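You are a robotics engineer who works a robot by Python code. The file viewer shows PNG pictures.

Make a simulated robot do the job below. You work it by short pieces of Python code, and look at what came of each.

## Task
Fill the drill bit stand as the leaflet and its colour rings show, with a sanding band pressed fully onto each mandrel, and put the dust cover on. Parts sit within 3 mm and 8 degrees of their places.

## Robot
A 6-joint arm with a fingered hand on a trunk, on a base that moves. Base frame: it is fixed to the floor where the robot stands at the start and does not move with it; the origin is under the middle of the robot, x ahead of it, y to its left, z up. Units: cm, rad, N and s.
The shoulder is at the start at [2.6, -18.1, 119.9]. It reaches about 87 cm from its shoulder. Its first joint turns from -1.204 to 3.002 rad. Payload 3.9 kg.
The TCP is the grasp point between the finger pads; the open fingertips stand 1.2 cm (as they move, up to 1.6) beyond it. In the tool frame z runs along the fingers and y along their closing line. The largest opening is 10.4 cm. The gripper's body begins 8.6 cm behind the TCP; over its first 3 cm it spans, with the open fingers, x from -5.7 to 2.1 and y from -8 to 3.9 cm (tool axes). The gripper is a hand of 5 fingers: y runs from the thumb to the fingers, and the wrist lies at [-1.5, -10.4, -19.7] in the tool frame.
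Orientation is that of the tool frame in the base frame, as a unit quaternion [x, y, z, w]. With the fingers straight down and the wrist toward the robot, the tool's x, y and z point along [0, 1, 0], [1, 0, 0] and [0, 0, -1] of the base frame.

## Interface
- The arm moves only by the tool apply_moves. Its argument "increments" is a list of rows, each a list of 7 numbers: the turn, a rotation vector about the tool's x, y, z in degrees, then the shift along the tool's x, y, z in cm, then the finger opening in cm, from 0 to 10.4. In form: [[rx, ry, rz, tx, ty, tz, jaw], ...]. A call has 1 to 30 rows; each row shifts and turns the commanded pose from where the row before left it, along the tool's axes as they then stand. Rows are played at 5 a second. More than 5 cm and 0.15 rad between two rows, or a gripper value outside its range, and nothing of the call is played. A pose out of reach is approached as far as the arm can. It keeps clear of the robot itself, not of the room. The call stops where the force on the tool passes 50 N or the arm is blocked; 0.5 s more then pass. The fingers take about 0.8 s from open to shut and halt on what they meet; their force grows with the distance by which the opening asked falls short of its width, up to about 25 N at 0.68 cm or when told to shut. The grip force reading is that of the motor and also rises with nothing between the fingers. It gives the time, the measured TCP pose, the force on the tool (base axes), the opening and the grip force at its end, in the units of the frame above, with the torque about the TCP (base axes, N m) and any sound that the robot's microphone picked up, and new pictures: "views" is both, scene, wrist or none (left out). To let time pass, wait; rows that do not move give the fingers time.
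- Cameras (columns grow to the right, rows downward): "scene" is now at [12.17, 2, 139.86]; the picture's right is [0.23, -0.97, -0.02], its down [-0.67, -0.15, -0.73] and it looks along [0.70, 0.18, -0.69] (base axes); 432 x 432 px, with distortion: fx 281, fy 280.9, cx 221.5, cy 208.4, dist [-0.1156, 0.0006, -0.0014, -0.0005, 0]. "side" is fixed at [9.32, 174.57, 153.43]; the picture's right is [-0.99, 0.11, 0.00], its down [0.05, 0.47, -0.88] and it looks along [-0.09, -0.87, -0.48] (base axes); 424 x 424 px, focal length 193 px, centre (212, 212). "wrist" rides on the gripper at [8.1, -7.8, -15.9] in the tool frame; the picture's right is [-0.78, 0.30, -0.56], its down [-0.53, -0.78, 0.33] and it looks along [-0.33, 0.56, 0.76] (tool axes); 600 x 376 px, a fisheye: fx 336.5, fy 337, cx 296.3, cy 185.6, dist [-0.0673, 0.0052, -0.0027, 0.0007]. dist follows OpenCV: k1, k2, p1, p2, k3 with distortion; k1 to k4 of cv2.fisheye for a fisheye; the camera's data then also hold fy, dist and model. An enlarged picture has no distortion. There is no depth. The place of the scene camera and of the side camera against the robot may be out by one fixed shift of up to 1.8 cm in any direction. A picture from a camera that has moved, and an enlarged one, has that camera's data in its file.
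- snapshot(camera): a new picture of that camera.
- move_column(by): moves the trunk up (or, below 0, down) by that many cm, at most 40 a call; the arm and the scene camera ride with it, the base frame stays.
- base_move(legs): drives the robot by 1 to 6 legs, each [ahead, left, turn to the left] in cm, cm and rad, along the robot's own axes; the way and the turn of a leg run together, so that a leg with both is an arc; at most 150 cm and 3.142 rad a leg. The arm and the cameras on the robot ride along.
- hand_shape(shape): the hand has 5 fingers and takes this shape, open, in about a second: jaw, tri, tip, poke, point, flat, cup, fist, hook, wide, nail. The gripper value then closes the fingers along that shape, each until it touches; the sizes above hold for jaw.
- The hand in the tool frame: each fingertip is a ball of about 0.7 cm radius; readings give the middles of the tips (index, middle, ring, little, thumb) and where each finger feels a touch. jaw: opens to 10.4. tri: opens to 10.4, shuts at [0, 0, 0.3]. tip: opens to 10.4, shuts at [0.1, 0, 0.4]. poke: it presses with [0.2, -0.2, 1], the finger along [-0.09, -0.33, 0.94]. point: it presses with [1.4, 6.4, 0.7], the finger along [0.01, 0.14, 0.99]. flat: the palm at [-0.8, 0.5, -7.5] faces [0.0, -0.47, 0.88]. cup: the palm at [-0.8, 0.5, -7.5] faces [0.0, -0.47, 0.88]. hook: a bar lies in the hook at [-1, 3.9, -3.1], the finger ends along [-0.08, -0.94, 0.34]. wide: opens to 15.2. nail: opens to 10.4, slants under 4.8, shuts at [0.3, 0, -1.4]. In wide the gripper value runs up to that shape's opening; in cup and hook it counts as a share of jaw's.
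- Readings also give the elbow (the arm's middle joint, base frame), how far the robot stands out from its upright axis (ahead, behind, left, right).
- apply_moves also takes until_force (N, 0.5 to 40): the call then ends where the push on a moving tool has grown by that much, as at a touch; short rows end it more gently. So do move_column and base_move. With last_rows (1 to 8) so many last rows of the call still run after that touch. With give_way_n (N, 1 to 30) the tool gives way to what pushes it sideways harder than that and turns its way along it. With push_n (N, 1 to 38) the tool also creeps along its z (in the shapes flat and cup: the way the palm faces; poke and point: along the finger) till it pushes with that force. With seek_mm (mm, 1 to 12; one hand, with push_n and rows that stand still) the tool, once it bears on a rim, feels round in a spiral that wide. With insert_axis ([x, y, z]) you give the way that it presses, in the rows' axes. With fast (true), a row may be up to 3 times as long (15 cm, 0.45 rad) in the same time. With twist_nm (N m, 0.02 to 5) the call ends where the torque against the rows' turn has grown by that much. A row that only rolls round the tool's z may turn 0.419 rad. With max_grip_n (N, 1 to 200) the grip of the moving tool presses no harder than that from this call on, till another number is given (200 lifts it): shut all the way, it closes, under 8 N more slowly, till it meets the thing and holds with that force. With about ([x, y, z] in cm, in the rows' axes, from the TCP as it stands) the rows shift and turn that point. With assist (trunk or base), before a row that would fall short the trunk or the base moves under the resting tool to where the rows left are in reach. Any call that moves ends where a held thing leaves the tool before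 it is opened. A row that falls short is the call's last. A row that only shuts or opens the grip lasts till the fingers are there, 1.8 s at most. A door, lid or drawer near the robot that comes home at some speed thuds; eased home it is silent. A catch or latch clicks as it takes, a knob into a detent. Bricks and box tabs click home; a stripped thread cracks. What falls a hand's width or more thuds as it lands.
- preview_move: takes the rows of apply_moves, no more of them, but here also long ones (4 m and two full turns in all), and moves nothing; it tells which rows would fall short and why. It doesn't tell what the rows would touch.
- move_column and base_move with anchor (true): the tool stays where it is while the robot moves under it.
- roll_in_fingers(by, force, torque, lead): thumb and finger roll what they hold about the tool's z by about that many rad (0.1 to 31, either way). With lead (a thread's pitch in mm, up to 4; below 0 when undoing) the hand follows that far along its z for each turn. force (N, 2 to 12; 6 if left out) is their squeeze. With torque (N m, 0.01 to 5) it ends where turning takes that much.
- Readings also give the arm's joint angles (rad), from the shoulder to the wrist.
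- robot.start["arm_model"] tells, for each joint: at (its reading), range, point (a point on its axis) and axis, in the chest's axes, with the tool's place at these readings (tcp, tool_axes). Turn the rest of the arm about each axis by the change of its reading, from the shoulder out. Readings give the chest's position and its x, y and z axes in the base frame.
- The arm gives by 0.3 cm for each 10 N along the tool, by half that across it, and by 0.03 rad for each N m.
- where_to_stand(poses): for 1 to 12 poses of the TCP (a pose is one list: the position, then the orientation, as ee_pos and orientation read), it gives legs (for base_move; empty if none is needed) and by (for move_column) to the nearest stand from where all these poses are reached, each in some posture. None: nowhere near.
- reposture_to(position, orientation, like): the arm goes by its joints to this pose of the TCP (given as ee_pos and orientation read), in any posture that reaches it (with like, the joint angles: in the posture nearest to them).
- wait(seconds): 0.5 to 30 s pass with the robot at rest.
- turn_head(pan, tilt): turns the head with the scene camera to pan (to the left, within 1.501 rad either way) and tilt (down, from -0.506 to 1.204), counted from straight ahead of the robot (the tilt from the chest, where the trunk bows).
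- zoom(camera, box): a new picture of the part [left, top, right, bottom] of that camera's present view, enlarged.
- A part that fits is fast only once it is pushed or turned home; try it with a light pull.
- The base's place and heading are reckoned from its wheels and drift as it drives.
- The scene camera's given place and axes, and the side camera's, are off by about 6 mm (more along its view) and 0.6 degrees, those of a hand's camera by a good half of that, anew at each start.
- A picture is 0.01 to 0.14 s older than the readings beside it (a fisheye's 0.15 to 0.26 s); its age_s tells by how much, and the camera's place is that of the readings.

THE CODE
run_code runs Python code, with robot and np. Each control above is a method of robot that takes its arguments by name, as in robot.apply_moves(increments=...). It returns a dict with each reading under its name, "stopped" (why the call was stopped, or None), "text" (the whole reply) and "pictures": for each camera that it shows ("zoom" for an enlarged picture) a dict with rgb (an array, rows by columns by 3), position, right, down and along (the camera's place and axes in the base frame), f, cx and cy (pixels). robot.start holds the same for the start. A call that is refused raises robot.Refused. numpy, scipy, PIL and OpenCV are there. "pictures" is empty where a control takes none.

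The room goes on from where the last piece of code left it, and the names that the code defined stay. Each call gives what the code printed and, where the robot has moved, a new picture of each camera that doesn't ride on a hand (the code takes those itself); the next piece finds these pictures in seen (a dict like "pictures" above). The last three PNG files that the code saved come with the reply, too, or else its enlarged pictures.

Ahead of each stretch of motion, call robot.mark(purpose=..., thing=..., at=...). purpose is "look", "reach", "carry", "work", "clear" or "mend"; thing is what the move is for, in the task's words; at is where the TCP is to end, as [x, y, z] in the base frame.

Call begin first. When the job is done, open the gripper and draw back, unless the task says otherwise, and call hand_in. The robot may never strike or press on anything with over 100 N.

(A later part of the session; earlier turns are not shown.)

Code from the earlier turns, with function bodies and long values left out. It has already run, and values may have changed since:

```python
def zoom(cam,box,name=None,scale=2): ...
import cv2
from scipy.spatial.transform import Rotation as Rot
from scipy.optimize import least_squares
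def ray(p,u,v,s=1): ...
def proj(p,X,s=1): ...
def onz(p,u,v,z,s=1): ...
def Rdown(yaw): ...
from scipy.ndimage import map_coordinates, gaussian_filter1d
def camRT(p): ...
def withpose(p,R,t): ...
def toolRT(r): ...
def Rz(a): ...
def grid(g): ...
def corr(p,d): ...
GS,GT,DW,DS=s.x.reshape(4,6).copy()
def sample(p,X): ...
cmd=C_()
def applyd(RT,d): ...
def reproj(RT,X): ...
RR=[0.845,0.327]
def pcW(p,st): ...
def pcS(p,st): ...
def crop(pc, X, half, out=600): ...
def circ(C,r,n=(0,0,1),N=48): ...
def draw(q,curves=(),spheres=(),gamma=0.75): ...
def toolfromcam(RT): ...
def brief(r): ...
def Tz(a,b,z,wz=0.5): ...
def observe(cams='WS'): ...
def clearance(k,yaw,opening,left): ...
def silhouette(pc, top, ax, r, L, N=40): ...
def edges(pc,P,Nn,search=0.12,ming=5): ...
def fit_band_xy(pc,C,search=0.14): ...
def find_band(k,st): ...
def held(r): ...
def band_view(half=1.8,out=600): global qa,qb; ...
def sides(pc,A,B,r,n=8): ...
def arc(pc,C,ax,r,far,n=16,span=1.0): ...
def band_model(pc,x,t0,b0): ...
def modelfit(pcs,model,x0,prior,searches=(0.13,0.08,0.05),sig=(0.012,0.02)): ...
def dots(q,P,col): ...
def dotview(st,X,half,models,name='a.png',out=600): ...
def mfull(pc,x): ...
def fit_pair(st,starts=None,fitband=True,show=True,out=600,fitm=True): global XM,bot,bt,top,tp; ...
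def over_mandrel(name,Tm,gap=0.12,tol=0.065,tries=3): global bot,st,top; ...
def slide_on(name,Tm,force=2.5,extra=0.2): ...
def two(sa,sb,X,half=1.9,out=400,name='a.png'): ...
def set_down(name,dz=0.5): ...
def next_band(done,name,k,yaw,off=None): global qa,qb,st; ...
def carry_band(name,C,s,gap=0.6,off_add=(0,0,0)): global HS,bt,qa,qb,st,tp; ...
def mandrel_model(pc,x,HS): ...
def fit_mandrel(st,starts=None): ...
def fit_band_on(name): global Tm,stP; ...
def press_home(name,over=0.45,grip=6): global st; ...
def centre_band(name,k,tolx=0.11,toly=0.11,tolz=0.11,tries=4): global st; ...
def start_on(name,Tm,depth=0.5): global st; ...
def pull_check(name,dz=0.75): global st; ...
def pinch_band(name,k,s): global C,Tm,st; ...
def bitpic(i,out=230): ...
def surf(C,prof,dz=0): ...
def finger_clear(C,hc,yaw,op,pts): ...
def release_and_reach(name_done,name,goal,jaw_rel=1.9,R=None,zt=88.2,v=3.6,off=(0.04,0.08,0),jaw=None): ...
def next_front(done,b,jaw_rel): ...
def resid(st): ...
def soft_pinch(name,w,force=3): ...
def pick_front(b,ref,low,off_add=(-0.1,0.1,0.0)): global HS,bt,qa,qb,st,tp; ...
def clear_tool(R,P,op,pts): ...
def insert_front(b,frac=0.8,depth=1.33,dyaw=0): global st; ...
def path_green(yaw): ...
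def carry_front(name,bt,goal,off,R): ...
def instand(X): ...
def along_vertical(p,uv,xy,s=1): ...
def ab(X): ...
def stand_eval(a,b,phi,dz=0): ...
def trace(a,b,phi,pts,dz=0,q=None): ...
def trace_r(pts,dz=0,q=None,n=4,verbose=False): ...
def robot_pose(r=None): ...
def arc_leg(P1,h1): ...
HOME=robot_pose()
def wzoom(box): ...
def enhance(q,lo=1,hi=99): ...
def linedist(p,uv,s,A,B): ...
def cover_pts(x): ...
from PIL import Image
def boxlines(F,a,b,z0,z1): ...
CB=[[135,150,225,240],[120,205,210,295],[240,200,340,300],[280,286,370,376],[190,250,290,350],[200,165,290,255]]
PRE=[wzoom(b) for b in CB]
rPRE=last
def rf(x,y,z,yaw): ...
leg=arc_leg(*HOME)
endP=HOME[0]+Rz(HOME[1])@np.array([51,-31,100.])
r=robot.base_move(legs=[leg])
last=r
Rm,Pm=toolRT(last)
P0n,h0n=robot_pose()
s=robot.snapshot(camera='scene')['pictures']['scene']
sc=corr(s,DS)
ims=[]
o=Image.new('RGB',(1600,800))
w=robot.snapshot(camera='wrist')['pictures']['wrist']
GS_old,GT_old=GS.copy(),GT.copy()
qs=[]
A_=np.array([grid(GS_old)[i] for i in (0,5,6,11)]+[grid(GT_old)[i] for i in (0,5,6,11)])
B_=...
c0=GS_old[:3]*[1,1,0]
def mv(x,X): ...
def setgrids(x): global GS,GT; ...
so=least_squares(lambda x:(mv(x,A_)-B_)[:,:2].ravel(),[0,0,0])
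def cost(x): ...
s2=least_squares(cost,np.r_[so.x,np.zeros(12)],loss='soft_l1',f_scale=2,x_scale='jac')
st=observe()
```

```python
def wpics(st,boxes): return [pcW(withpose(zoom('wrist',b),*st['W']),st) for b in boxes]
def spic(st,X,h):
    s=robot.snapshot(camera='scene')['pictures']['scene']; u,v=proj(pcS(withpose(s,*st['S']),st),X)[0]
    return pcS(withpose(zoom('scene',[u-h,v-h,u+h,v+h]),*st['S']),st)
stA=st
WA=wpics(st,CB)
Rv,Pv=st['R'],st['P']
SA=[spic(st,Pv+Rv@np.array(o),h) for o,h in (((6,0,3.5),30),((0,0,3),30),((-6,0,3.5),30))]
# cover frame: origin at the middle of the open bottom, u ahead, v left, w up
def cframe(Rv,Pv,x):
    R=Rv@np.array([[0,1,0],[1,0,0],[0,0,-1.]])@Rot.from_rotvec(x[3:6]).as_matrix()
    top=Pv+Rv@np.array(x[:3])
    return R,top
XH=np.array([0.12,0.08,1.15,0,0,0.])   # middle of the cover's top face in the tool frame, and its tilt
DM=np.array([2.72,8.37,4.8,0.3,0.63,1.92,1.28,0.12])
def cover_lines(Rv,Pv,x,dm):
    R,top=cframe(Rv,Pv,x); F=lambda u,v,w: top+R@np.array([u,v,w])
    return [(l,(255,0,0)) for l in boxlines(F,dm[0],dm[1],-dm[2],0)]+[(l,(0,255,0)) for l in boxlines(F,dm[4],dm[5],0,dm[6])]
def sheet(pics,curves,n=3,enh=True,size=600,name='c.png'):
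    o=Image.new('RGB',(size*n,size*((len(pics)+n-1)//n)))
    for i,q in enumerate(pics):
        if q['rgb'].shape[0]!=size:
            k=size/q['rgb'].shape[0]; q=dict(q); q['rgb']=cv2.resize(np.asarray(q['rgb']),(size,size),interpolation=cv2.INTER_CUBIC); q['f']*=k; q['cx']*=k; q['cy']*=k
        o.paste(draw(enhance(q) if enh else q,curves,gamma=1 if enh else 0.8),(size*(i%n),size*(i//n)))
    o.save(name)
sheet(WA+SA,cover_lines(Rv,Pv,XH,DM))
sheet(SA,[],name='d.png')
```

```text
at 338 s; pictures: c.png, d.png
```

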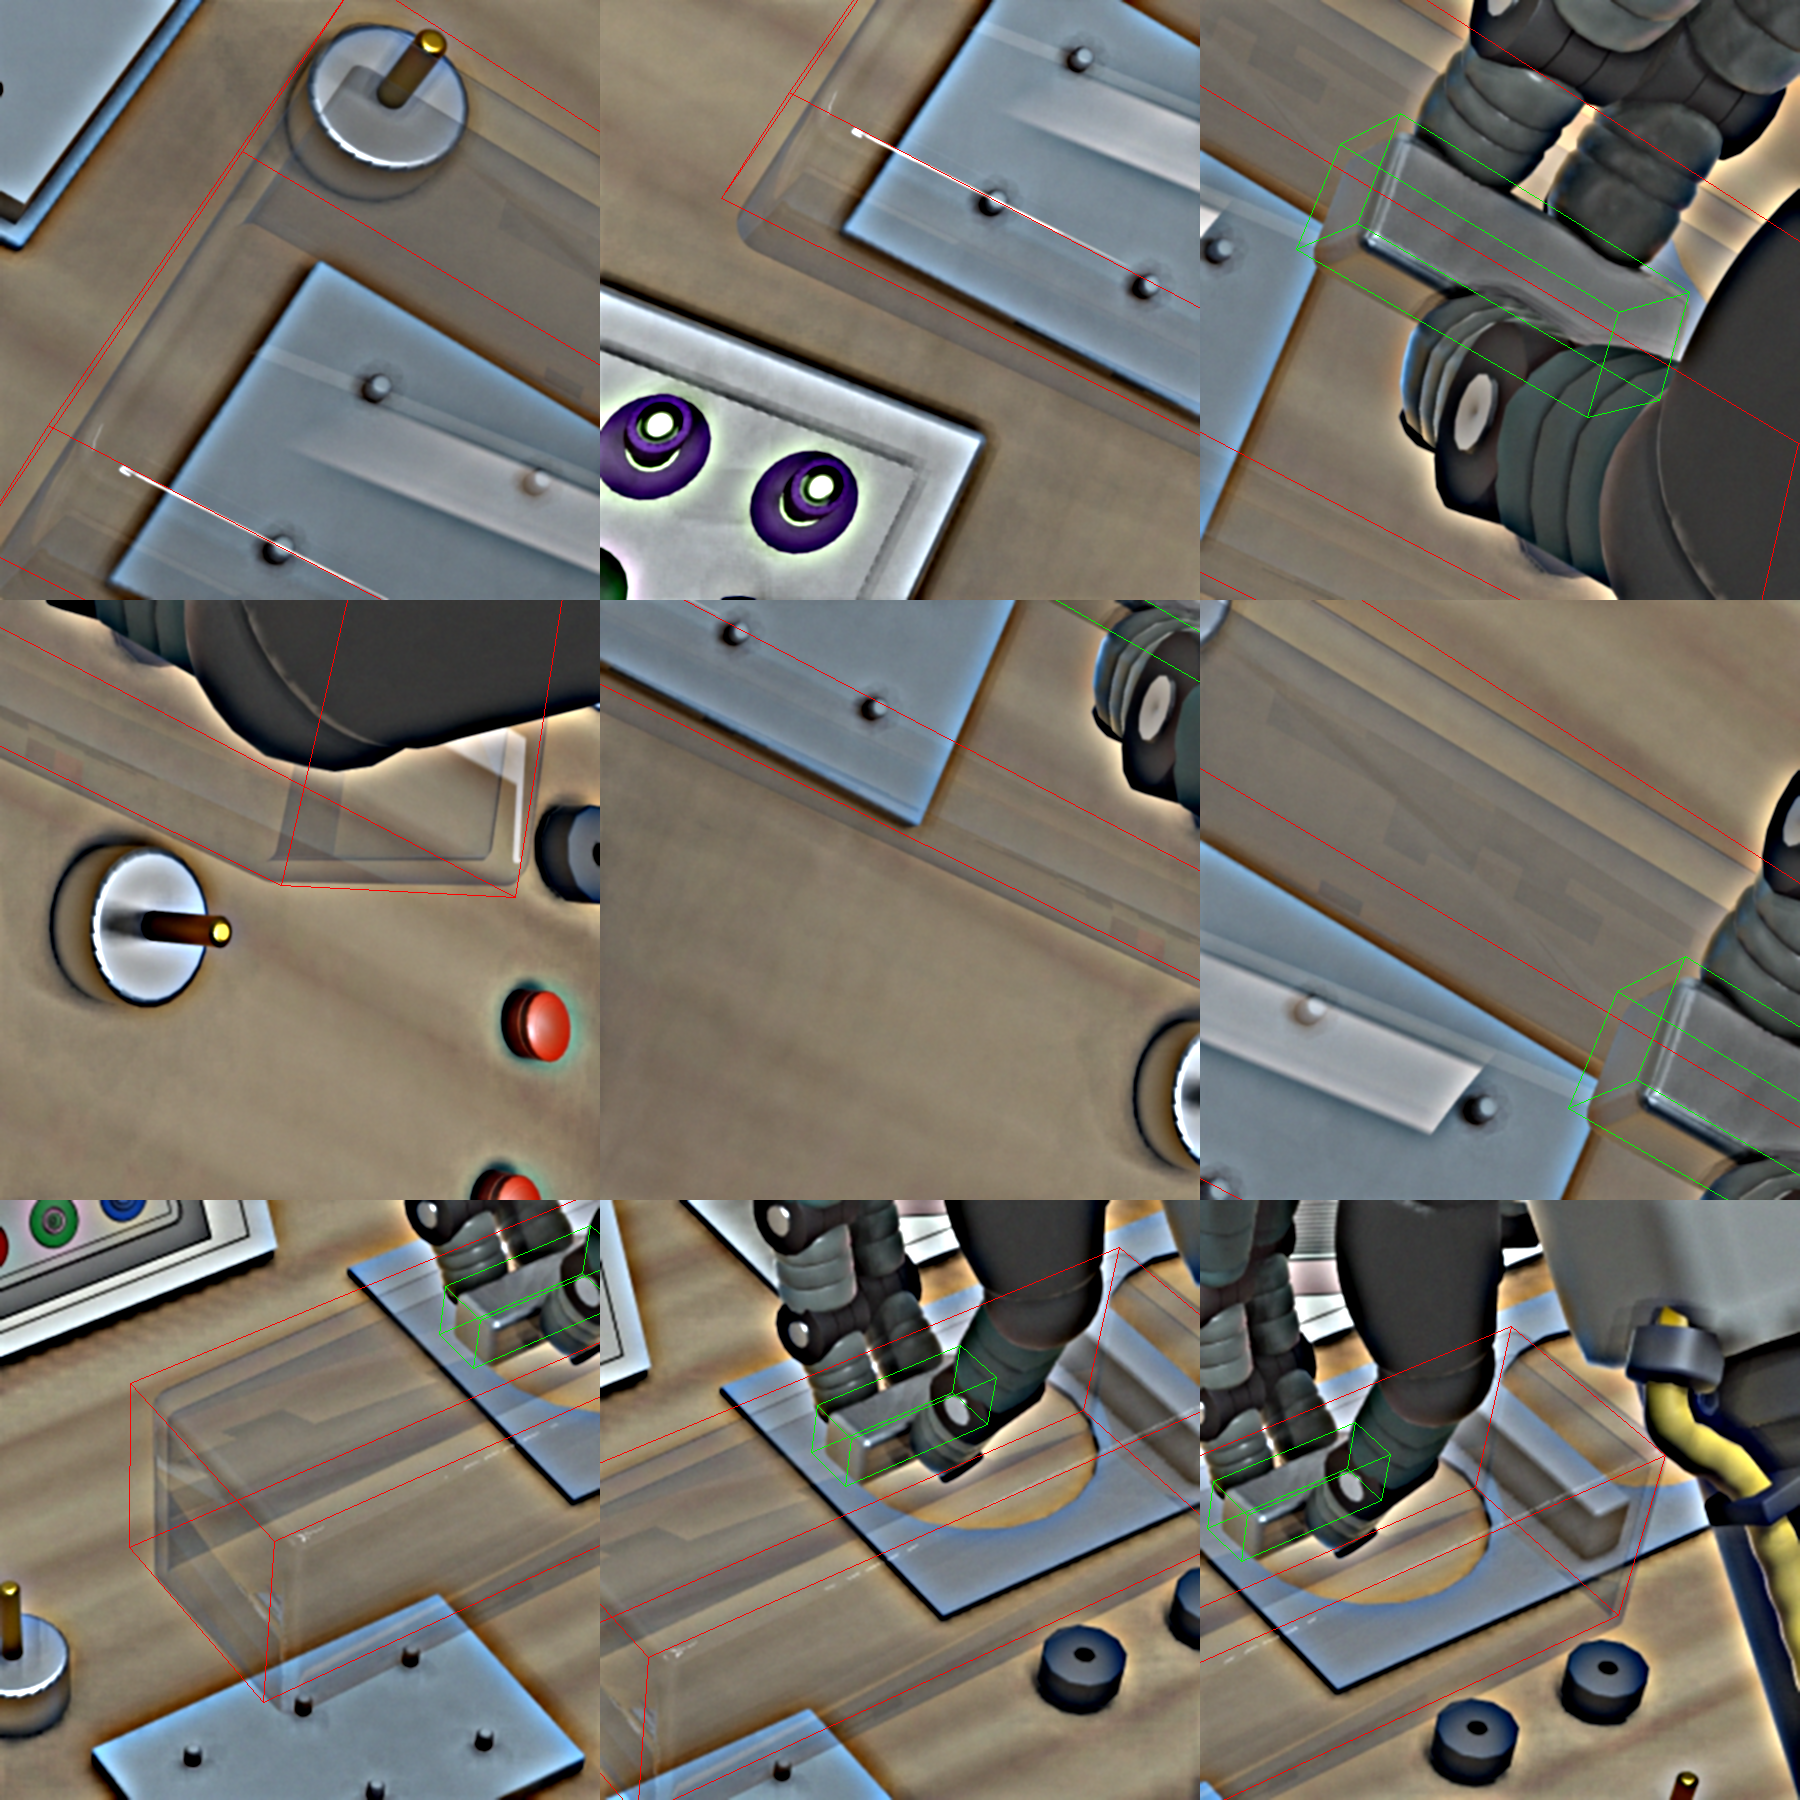

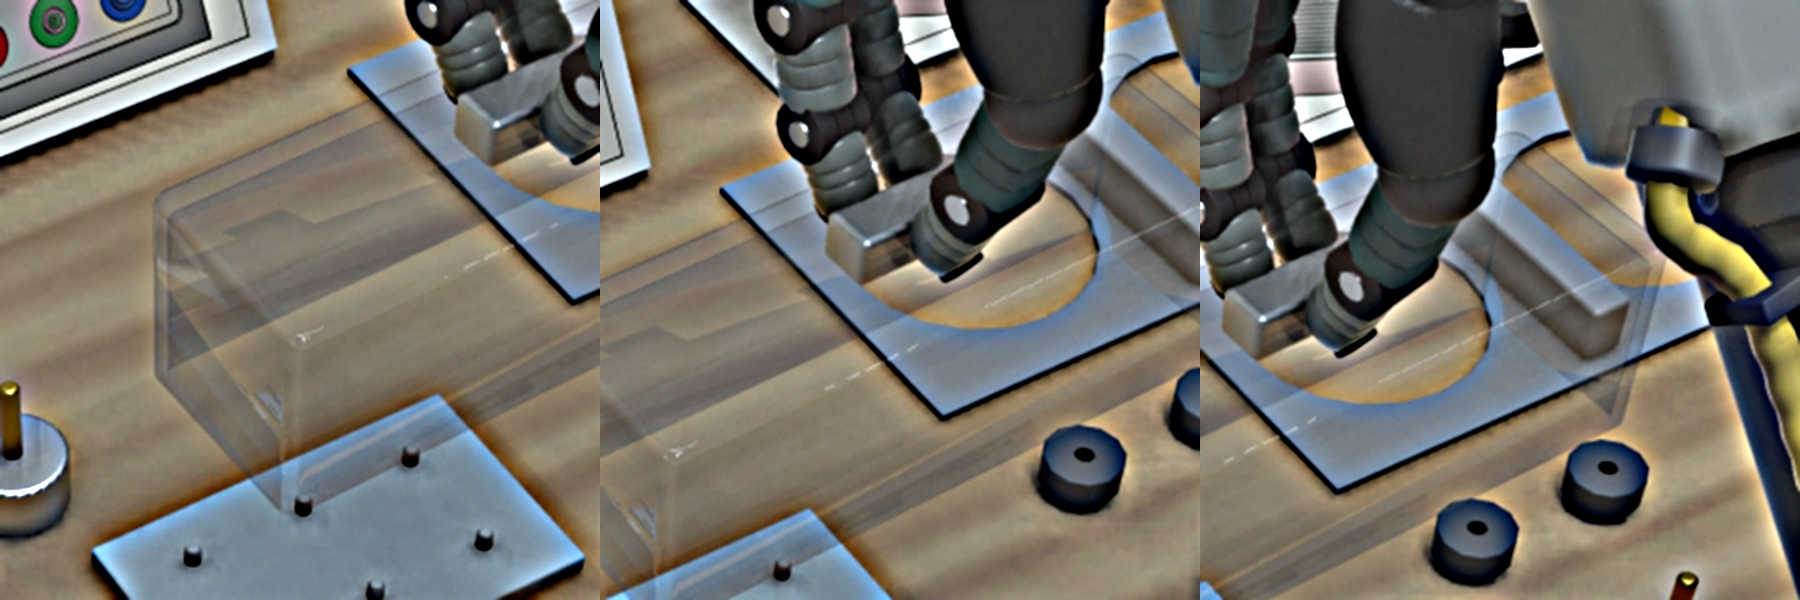

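```python
def enh2(q,g=4.0,sg=10,sm=1.0):
    a=np.asarray(q['rgb']).astype(np.float32); bl=cv2.GaussianBlur(a,(0,0),sg); s_=cv2.GaussianBlur(a,(0,0),sm)
    o=dict(q); o['rgb']=np.clip(0.5*bl+60+g*(s_-bl),0,255).astype(np.uint8); return o
def big(q,size):
    k=size/q['rgb'].shape[0]; q=dict(q); q['rgb']=cv2.resize(np.asarray(q['rgb']),(size,size),interpolation=cv2.INTER_CUBIC); q['f']*=k; q['cx']*=k; q['cy']*=k; return q
SB=[big(q,1200) for q in SA]
Image.fromarray(enh2(SB[0],4,20,2)['rgb']).save('a.png'); Image.fromarray(enh2(SB[2],4,20,2)['rgb']).save('b.png')
o=Image.new('RGB',(1800,1200))
for i,q in enumerate(WA): o.paste(Image.fromarray(enh2(q,5,12,1.3)['rgb']),(600*(i%3),600*(i//3)))
o.save('c.png')
```

```text
at 338 s; pictures: a.png, b.png, c.png
```

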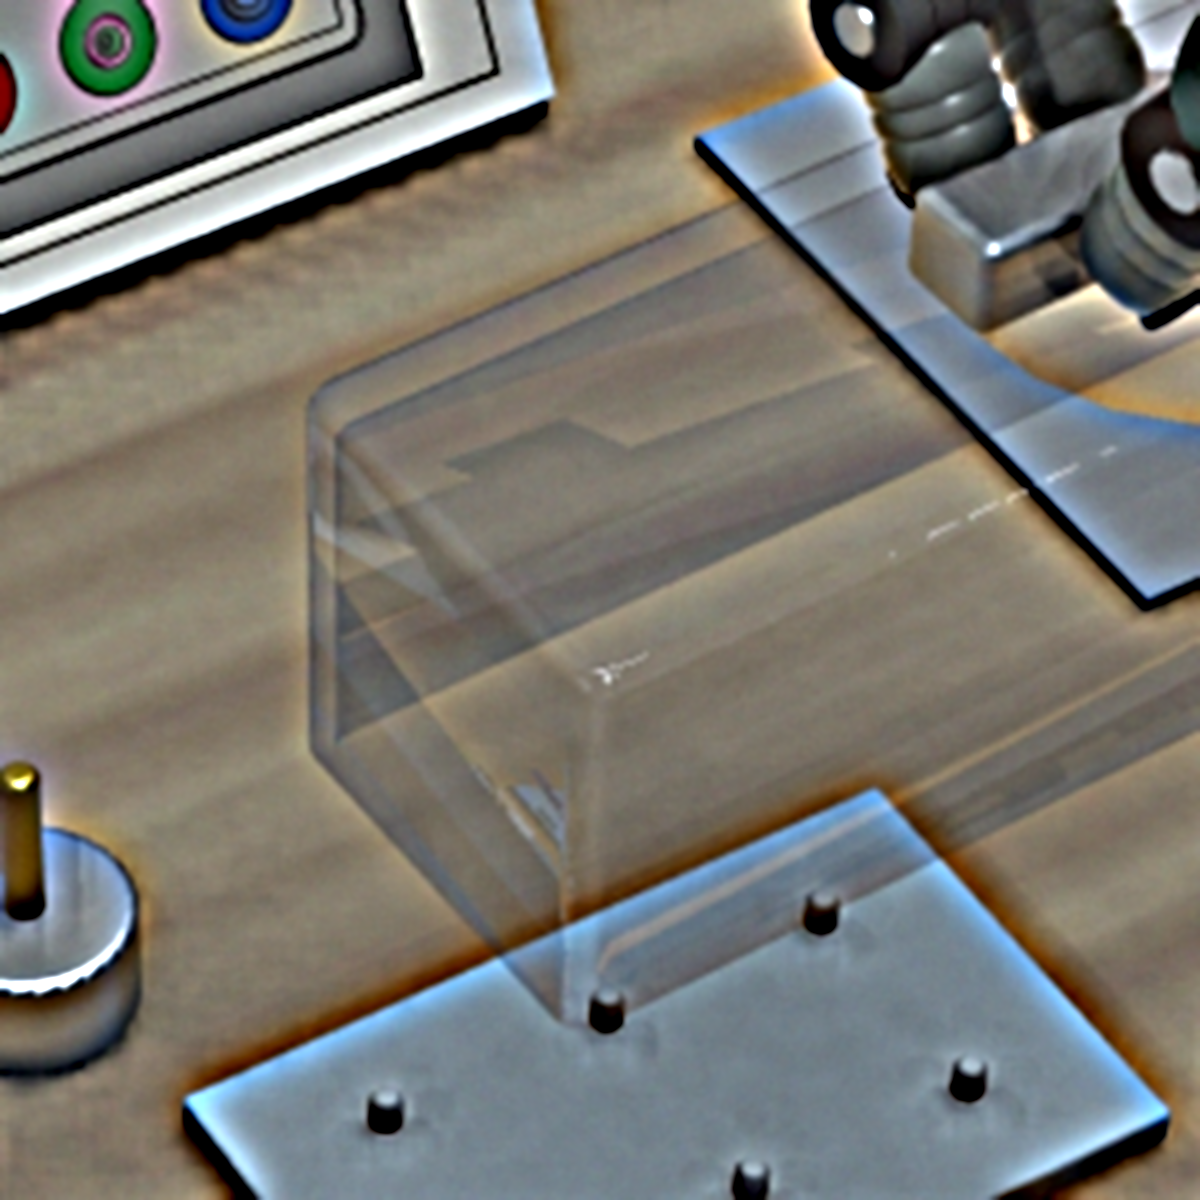

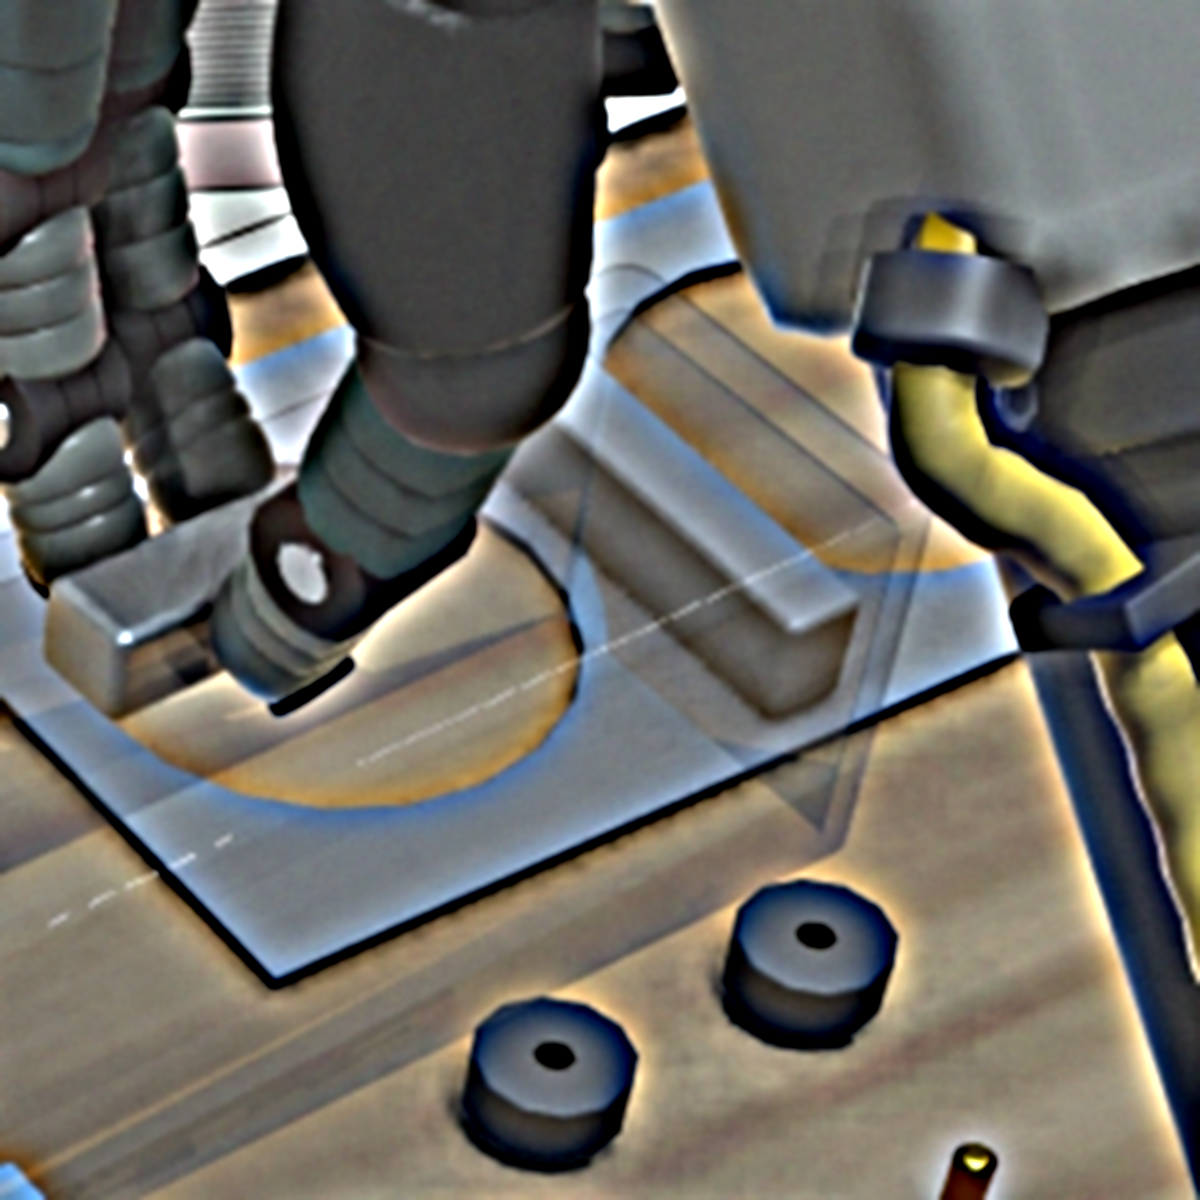

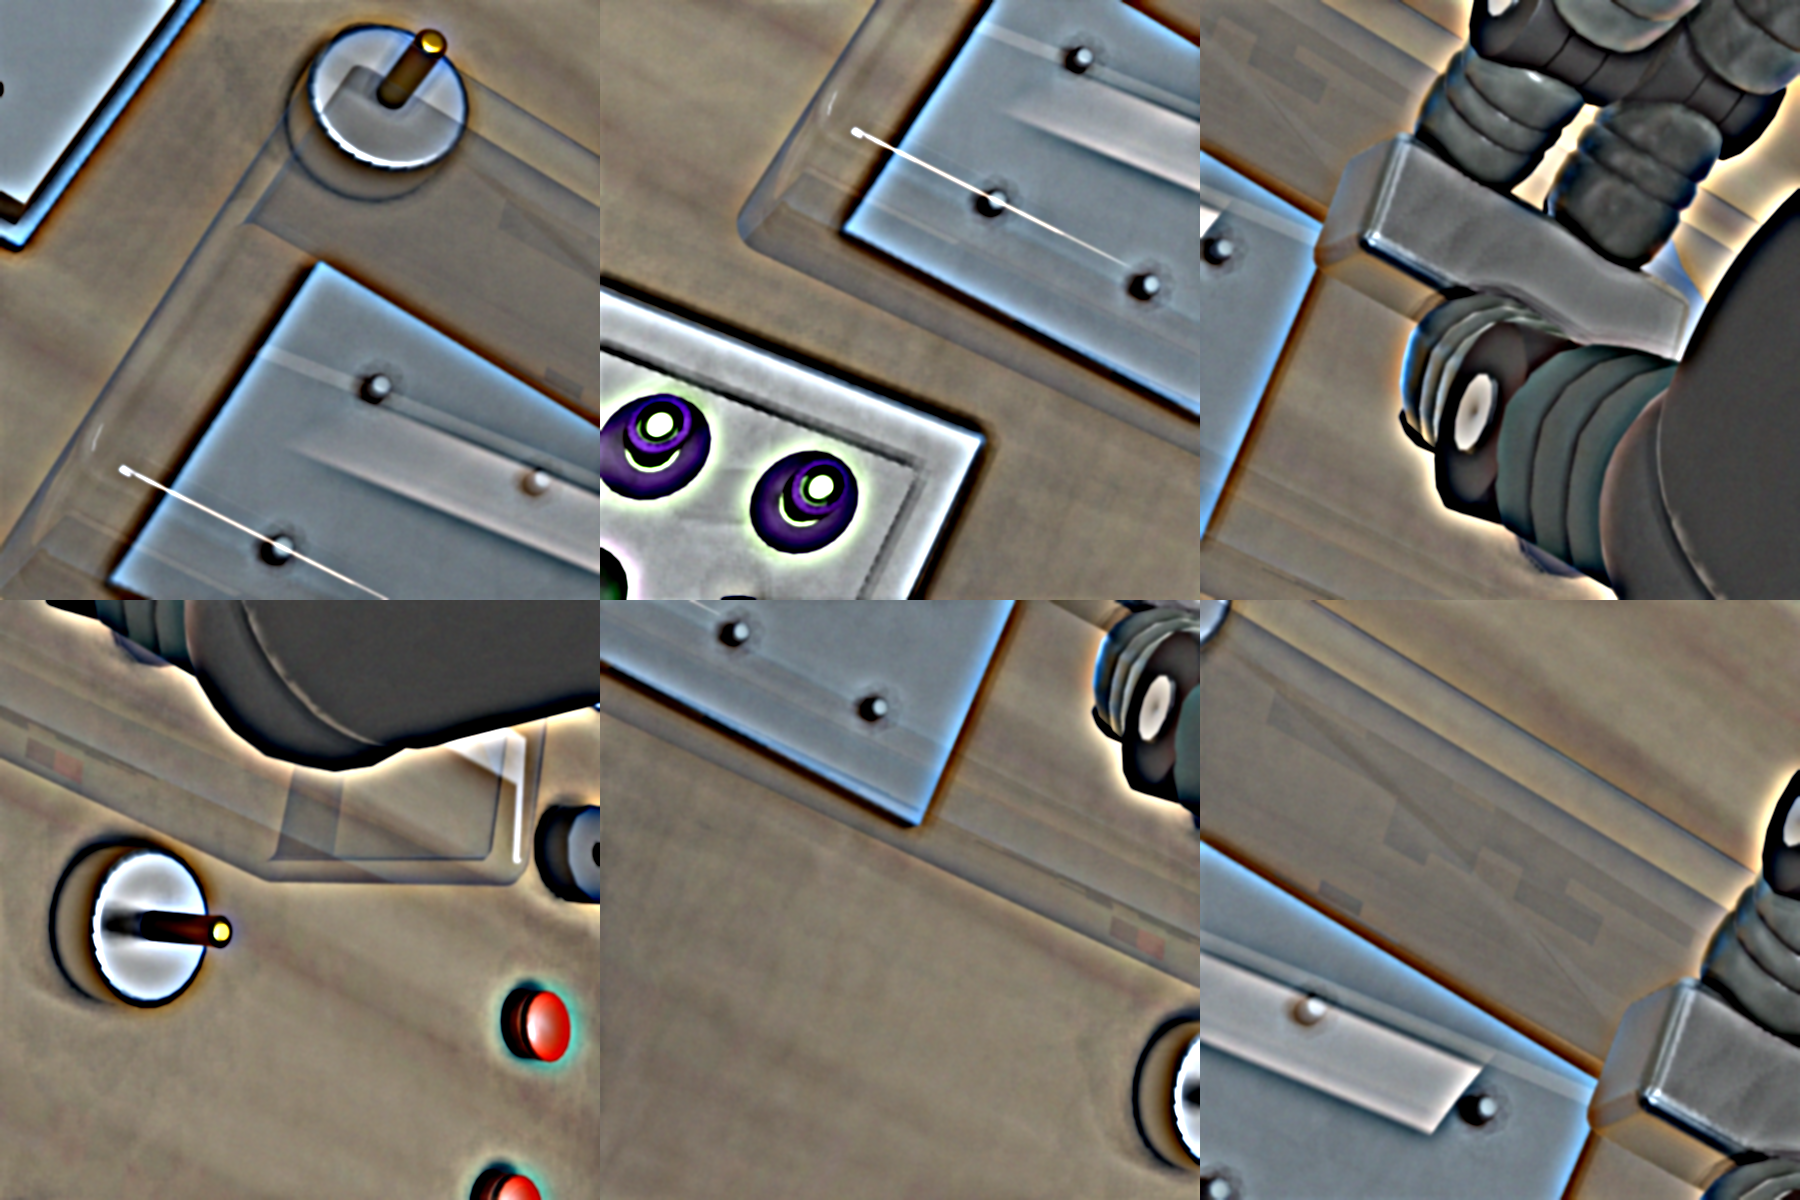

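```python
def cedges(dm):
    a,b,h,ro,ai,bi,t,ri=dm
    return {'topB':((a-ro,b-ro,-ro),(a-ro,-b+ro,-ro),ro),'topR':((a-ro,-b+ro,-ro),(-a+ro,-b+ro,-ro),ro),'topL':((a-ro,b-ro,-ro),(-a+ro,b-ro,-ro),ro),
     'vBL':((a-ro,b-ro,-ro),(a-ro,b-ro,-h),ro),'vFR':((-a+ro,-b+ro,-ro),(-a+ro,-b+ro,-h),ro),
     'botF':((-a,b-ro,-h),(-a,-b+ro,-h),0),'botL':((a-ro,b,-h),(-a+ro,b,-h),0),
     'itopB':((ai-ri,bi-ri,-t-ri),(ai-ri,-bi+ri,-t-ri),ri),'itopR':((ai-ri,-bi+ri,-t-ri),(-ai+ri,-bi+ri,-t-ri),ri),
     'ivBL':((ai-ri,bi-ri,-t-ri),(ai-ri,bi-ri,-h),ri),'ivFR':((-ai+ri,-bi+ri,-t-ri),(-ai+ri,-bi+ri,-h),ri),
     'ibotB':((ai,bi,-h),(ai,-bi,-h),0),'ibotR':((ai,-bi,-h),(-ai,-bi,-h),0)}
def sil(pc,R,top,e,dm):
    A,B,ro=e; A=top+R@np.array(A); B=top+R@np.array(B); o=np.array(pc['position'])
    n=np.cross(B-A,A-o); n/=np.linalg.norm(n); mid=top+R@np.array([0,0,-dm[2]/2])
    if n@(mid-A)>0: n=-n
    return A+n*ro,B+n*ro,n
def cres(ob,R,top,dm):
    E=cedges(dm); out=[]
    for pc,k,d,sg in ob:
        A,B,n=sil(pc,R,top,E[k],dm); o=np.array(pc['position']); m=np.cross(B-A,d); m/=np.linalg.norm(m)
        if m@n<0: m=-m
        out.append(((o-A)@m)/sg)
    return np.array(out)
man=[(SB[0],{'topB':[(350,368),(550,285),(730,206),(860,146)],'vBL':[(308,430),(310,600),(311,735)],'botL':[(330,778),(450,907),(540,1002)],'botF':[(660,997),(900,880),(1180,743)],'itopB':[(360,419),(550,337),(760,240)],'ivBL':[(336,450),(337,730)],'ibotB':[(360,732),(700,569),(950,450)]}),
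(SB[2],{'topR':[(700,305),(800,391),(880,460)],'vFR':[(922,545),(880,700),(845,830)],'botF':[(200,1167),(650,944),(720,908)],'itopR':[(660,335),(800,450),(880,512)],'ivFR':[(888,560),(860,690),(828,810)],'ibotR':[(620,665),(800,812)],'ibotB':[(30,860),(200,780),(520,635)]}),
(WA[0],{'botL':[(150,317),(50,478)],'itopB':[(480,134),(590,200)],'topB':[(480,80),(590,150)],'ibotB':[(260,230),(310,259)]}),
(WA[1],{'botF':[(180,263),(400,372),(560,448)]}),
(WA[3],{'botF':[(20,166),(150,226)],'vFR':[(320,283),(480,284)],'topR':[(540,160),(530,230)],'ivFR':[(300,258),(470,258)],'itopR':[(502,160),(490,240)],'ibotR':[(290,180),(278,245)]}),
(WA[4],{'botF':[(40,126),(300,248),(580,380)]}),
(WA[5],{'topB':[(120,12),(350,150),(540,265)],'itopB':[(60,43),(300,187),(500,308)]})]
ob=[(pc,k,ray(pc,*uv)[1],0.03) for pc,dd in man for k,us in dd.items() for uv in us]
DM=np.array([2.7,8.35,4.8,0.3,2.4,8.05,0.3,0.1])
def f(x):
    R,top=cframe(Rv,Pv,x[:6]); return np.r_[cres(ob,R,top,x[6:]),(x[13]-0.1)/0.1,(x[9]-0.3)/0.2]
so=least_squares(f,np.r_[XH,DM],loss='soft_l1'); XH=so.x[:6]; DM=so.x[6:]
print(XH[:3],np.degrees(XH[3:]),DM,np.sqrt(np.mean(so.fun**2))*0.03)
print([(o[1],round(v*0.03,2)) for o,v in zip(ob,so.fun) if abs(v)>1.3])
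def measure_edges(pics,R,top,dm,search=0.1,chunk=1.4,keys=None,ming=1.2,maskf=None):
    E=cedges(dm); ob=[]
    for pc,sg in pics:
        for k,e in E.items():
            if keys is not None and k not in keys: continue
            if k=='topL': continue
            A,B,n=sil(pc,R,top,e,dm); L=np.linalg.norm(B-A); m=max(1,int(round((L-0.6)/chunk)))
            rr=np.arange(-search-0.06,search+0.0601,0.005)
            for c in range(m):
                s_=(0.3+(L-0.6)*(c+np.linspace(0.02,0.98,40))/m)/L; P=A+(B-A)*s_[:,None]
                v,ok=sample(pc,(P[:,None,:]+n*rr[None,:,None]).reshape(-1,3))
                if not ok.all(): continue
                v=v.reshape(len(P),len(rr),3)
                g=gaussian_filter1d(v,3.5,axis=1,order=1,mode='nearest')*9
                gm=np.median(g,0); mag=np.linalg.norm(gm,axis=1); inn=abs(rr)<=search
                j=np.where(inn,mag,0).argmax()
                if mag[j]<ming or not inn[j-1] or not inn[j+1]: continue
                if np.mean((g[:,j]@gm[j])>0.3*mag[j]**2)<0.8: continue
                X=P.mean(0)+n*rr[j]; d=X-pc['position']; ob.append((pc,k,d/np.linalg.norm(d),sg))
    return ob
def robust(r): return np.sign(r)*np.sqrt(np.log1p(r*r))
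for se in (0.08,0.05):
    R,top=cframe(Rv,Pv,XH); ob=measure_edges([(q,0.012) for q in WA]+[(q,0.02) for q in SA],R,top,DM,se)
    def f(x):
        R,top=cframe(Rv,Pv,x[:6]); return np.r_[robust(cres(ob,R,top,x[6:])),(x[13]-0.1)/0.1,(x[9]-0.3)/0.2]
    so=least_squares(f,np.r_[XH,DM]); XH=so.x[:6]; DM=so.x[6:]
    R,top=cframe(Rv,Pv,XH); rs=cres(ob,R,top,DM)
    print(len(ob),(abs(rs)<1.5).sum(),XH[:3],np.degrees(XH[3:]),DM)
for k in cedges(DM): print(k,[round(v*o[3],2) for o,v in zip(ob,rs) if o[1]==k])
```

```text
[-0.291  0.133  1.231] [-0.132  0.87   1.183] [2.796 8.45  5.245 0.579 2.404 8.088 0.674 0.018] 0.04631217919602695
[('vBL', np.float64(-0.04)), ('botF', np.float64(0.05)), ('ibotB', np.float64(-0.05)), ('topR', np.float64(0.08)), ('itopR', np.float64(0.05)), ('ivFR', np.float64(0.06)), ('ivFR', np.float64(0.06)), ('ibotR', np.float64(0.06)), ('botL', np.float64(0.15)), ('botL', np.float64(0.11)), ('itopB', np.float64(0.07)), ('itopB', np.float64(0.07)), ('topB', np.float64(0.08)), ('topB', np.float64(0.06)), ('botF', np.float64(0.06)), ('botF', np.float64(0.09)), ('topR', np.float64(-0.06)), ('topR', np.float64(-0.07)), ('itopR', np.float64(-0.06)), ('itopR', np.float64(-0.07)), ('ibotR', np.float64(-0.09)), ('ibotR', np.float64(-0.06)), ('botF', np.float64(-0.06)), ('itopB', np.float64(-0.08)), ('itopB', np.float64(-0.08)), ('itopB', np.float64(-0.08))]
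127 108 [-0.335  0.187  1.271] [-0.424  1.198  1.069] [ 2.8    8.45   5.263  0.519  2.427  8.086  0.663 -0.028]
125 109 [-0.356  0.202  1.287] [-0.437  1.21   1.063] [ 2.813  8.459  5.251  0.539  2.415  8.072  0.697 -0.104]
topB [np.float64(0.02), np.float64(-0.03), np.float64(0.01), np.float64(0.01), np.float64(0.01), np.float64(-0.0), np.float64(-0.0), np.float64(-0.0), np.float64(-0.01), np.float64(-0.01), np.float64(0.0), np.float64(0.0), np.float64(-0.0), np.float64(-0.0), np.float64(-0.01)]
topR [np.float64(0.0), np.float64(0.0), np.float64(0.0), np.float64(-0.0)]
topL []
vBL [np.float64(0.0), np.float64(0.02), np.float64(-0.0), np.float64(-0.0)]
vFR [np.float64(-0.02), np.float64(-0.02), np.float64(-0.03), np.float64(0.01), np.float64(0.0), np.float64(-0.01)]
botF [np.float64(-0.0), np.float64(0.0), np.float64(0.0), np.float64(0.0), np.float64(-0.0), np.float64(0.0), np.float64(0.01), np.float64(0.01), np.float64(0.0), np.float64(0.0), np.float64(0.0), np.float64(0.0), np.float64(0.01), np.float64(0.0), np.float64(0.01), np.float64(0.01), np.float64(0.01), np.float64(-0.02), np.float64(-0.01), np.float64(-0.01), np.float64(-0.01), np.float64(-0.01), np.float64(-0.01), np.float64(-0.01), np.float64(-0.0), np.float64(-0.0), np.float64(-0.0), np.float64(-0.0), np.float64(-0.0)]
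botL [np.float64(-0.03), np.float64(-0.03), np.float64(0.01), np.float64(0.01)]
itopB [np.float64(0.01), np.float64(0.0), np.float64(-0.0), np.float64(-0.01), np.float64(-0.01), np.float64(-0.01), np.float64(-0.01), np.float64(-0.01), np.float64(-0.01), np.float64(0.04), np.float64(0.0), np.float64(-0.0), np.float64(0.0), np.float64(-0.0), np.float64(-0.03), np.float64(0.04), np.float64(0.04), np.float64(0.04)]
itopR [np.float64(0.0), np.float64(0.01), np.float64(0.01), np.float64(0.0)]
ivBL [np.float64(-0.0), np.float64(0.0), np.float64(0.0), np.float64(-0.01)]
ivFR [np.float64(0.01), np.float64(0.0), np.float64(-0.01), np.float64(0.01), np.float64(0.01), np.float64(-0.0)]
ibotB [np.float64(-0.02), np.float64(-0.03), np.float64(-0.04), np.float64(-0.02), np.float64(-0.04), np.float64(0.01), np.float64(0.01), np.float64(0.0), np.float64(0.0), np.float64(0.0), np.float64(-0.0), np.float64(0.0), np.float64(-0.0), np.float64(0.02), np.float64(0.01), np.float64(0.01), np.float64(0.02), np.float64(0.01), np.float64(0.01), np.float64(0.01), np.float64(0.0), np.float64(0.01), np.float64(0.01), np.float64(0.0), np.float64(0.0), np.float64(0.0), np.float64(-0.0), np.float64(0.0)]
ibotR [np.float64(-0.01), np.float64(-0.01), np.float64(-0.02)]
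at 338 s; pictures: none, as the robot has not moved
```

```python
_ced=cedges
def cedges(dm):
    E=_ced(dm[:8]); ha,hb,hh,hr=dm[8:12]
    E.update({'hB':((ha-hr,hb-hr,hh-hr),(ha-hr,-hb+hr,hh-hr),hr),'hvBL':((ha-hr,hb-hr,hh+0.15),(ha-hr,hb-hr,-0.15),hr),
      'hbotL':((ha+0.1,hb,0),(-ha-0.1,hb,0),0),'hbotF':((-ha,hb+0.1,0),(-ha,0.6,0),0),'hR':((ha+0.1,-hb+hr,hh-hr),(-ha+0.3,-hb+hr,hh-hr),hr)})
    return E
def sil(pc,R,top,e,dm):
    A,B,ro=e; mid=top+R@np.array([0,0,-dm[2]/2 if abs(A[1])>3 else 0.6])
    A=top+R@np.array(A); B=top+R@np.array(B); o=np.array(pc['position'])
    n=np.cross(B-A,A-o); n/=np.linalg.norm(n)
    if n@(mid-A)>0: n=-n
    return A+n*ro,B+n*ro,n
DM=np.r_[DM[:8],0.63,1.92,1.28,0.1]
manh=[(WA[2],{'hB':[(225,145),(330,202),(480,288)],'hvBL':[(160,153),(190,139)],'hbotL':[(139,180),(119,240)],'hbotF':[(135,273),(205,312)],'hR':[(488,310),(480,345)]}),
      (SB[0],{'hB':[(940,183),(1100,112)],'hvBL':[(916,205),(911,255)],'hbotL':[(925,280),(970,322)],'hbotF':[(1000,322),(1080,286)]})]
obh=[(pc,k,ray(pc,*uv)[1],0.03) for pc,dd in manh for k,us in dd.items() for uv in us]
prior=lambda d: np.r_[(d[7]-0.1)/0.1,(d[3]-0.4)/0.2,(d[11]-0.1)/0.05,(d[8]-0.62)/0.05]
def f(x):
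    R,top=cframe(Rv,Pv,x[:6]); return np.r_[robust(cres(ob,R,top,x[6:])),cres(obh,R,top,x[6:]),prior(x[6:])]
so=least_squares(f,np.r_[XH,DM]); XH=so.x[:6]; DM=so.x[6:]
R,top=cframe(Rv,Pv,XH); print(XH[:3],np.degrees(XH[3:]),DM); print((cres(obh,R,top,DM)*0.03).round(2))
def clines(R,top,dm,pc): return [(np.array(sil(pc,R,top,e,dm)[:2]),(255,0,0) if k[0] in 'tvb' else (0,255,0)) for k,e in cedges(dm).items() if k!='topL']
def sheet2(pics,R,top,dm,n=3,size=600,name='c.png',extra=(),g=3.0):
    o=Image.new('RGB',(size*n,size*((len(pics)+n-1)//n)))
    for i,q in enumerate(pics):
        q=big(q,size); o.paste(draw(enh2(q,g,12,1.0),clines(R,top,dm,q)+list(extra),gamma=1),(size*(i%n),size*(i//n)))
    o.save(name)
sheet2(WA+SA,R,top,DM)
# the same model on the pictures taken before the grip
Rp,Pp=toolfromcam(corr(PRE[0],-DW*0).__class__ and camRT(corr(PRE[0],-DW)))
print(Pp,toolRT(rPRE)[1])
```

```text
[-0.271  0.182  1.251] [-0.826  1.335  0.928] [2.786 8.395 5.278 0.466 2.433 8.059 0.636 0.004 0.689 1.983 0.944 0.16 ]
[ 0.01  0.05  0.06  0.08  0.05  0.13  0.1  -0.02 -0.01 -0.04 -0.04 -0.01 -0.02 -0.09 -0.09 -0.08 -0.07  0.    0.01]
[103.885 -69.258  86.367] [103.59 -69.36  86.4 ]
at 338 s; pictures: c.png
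```

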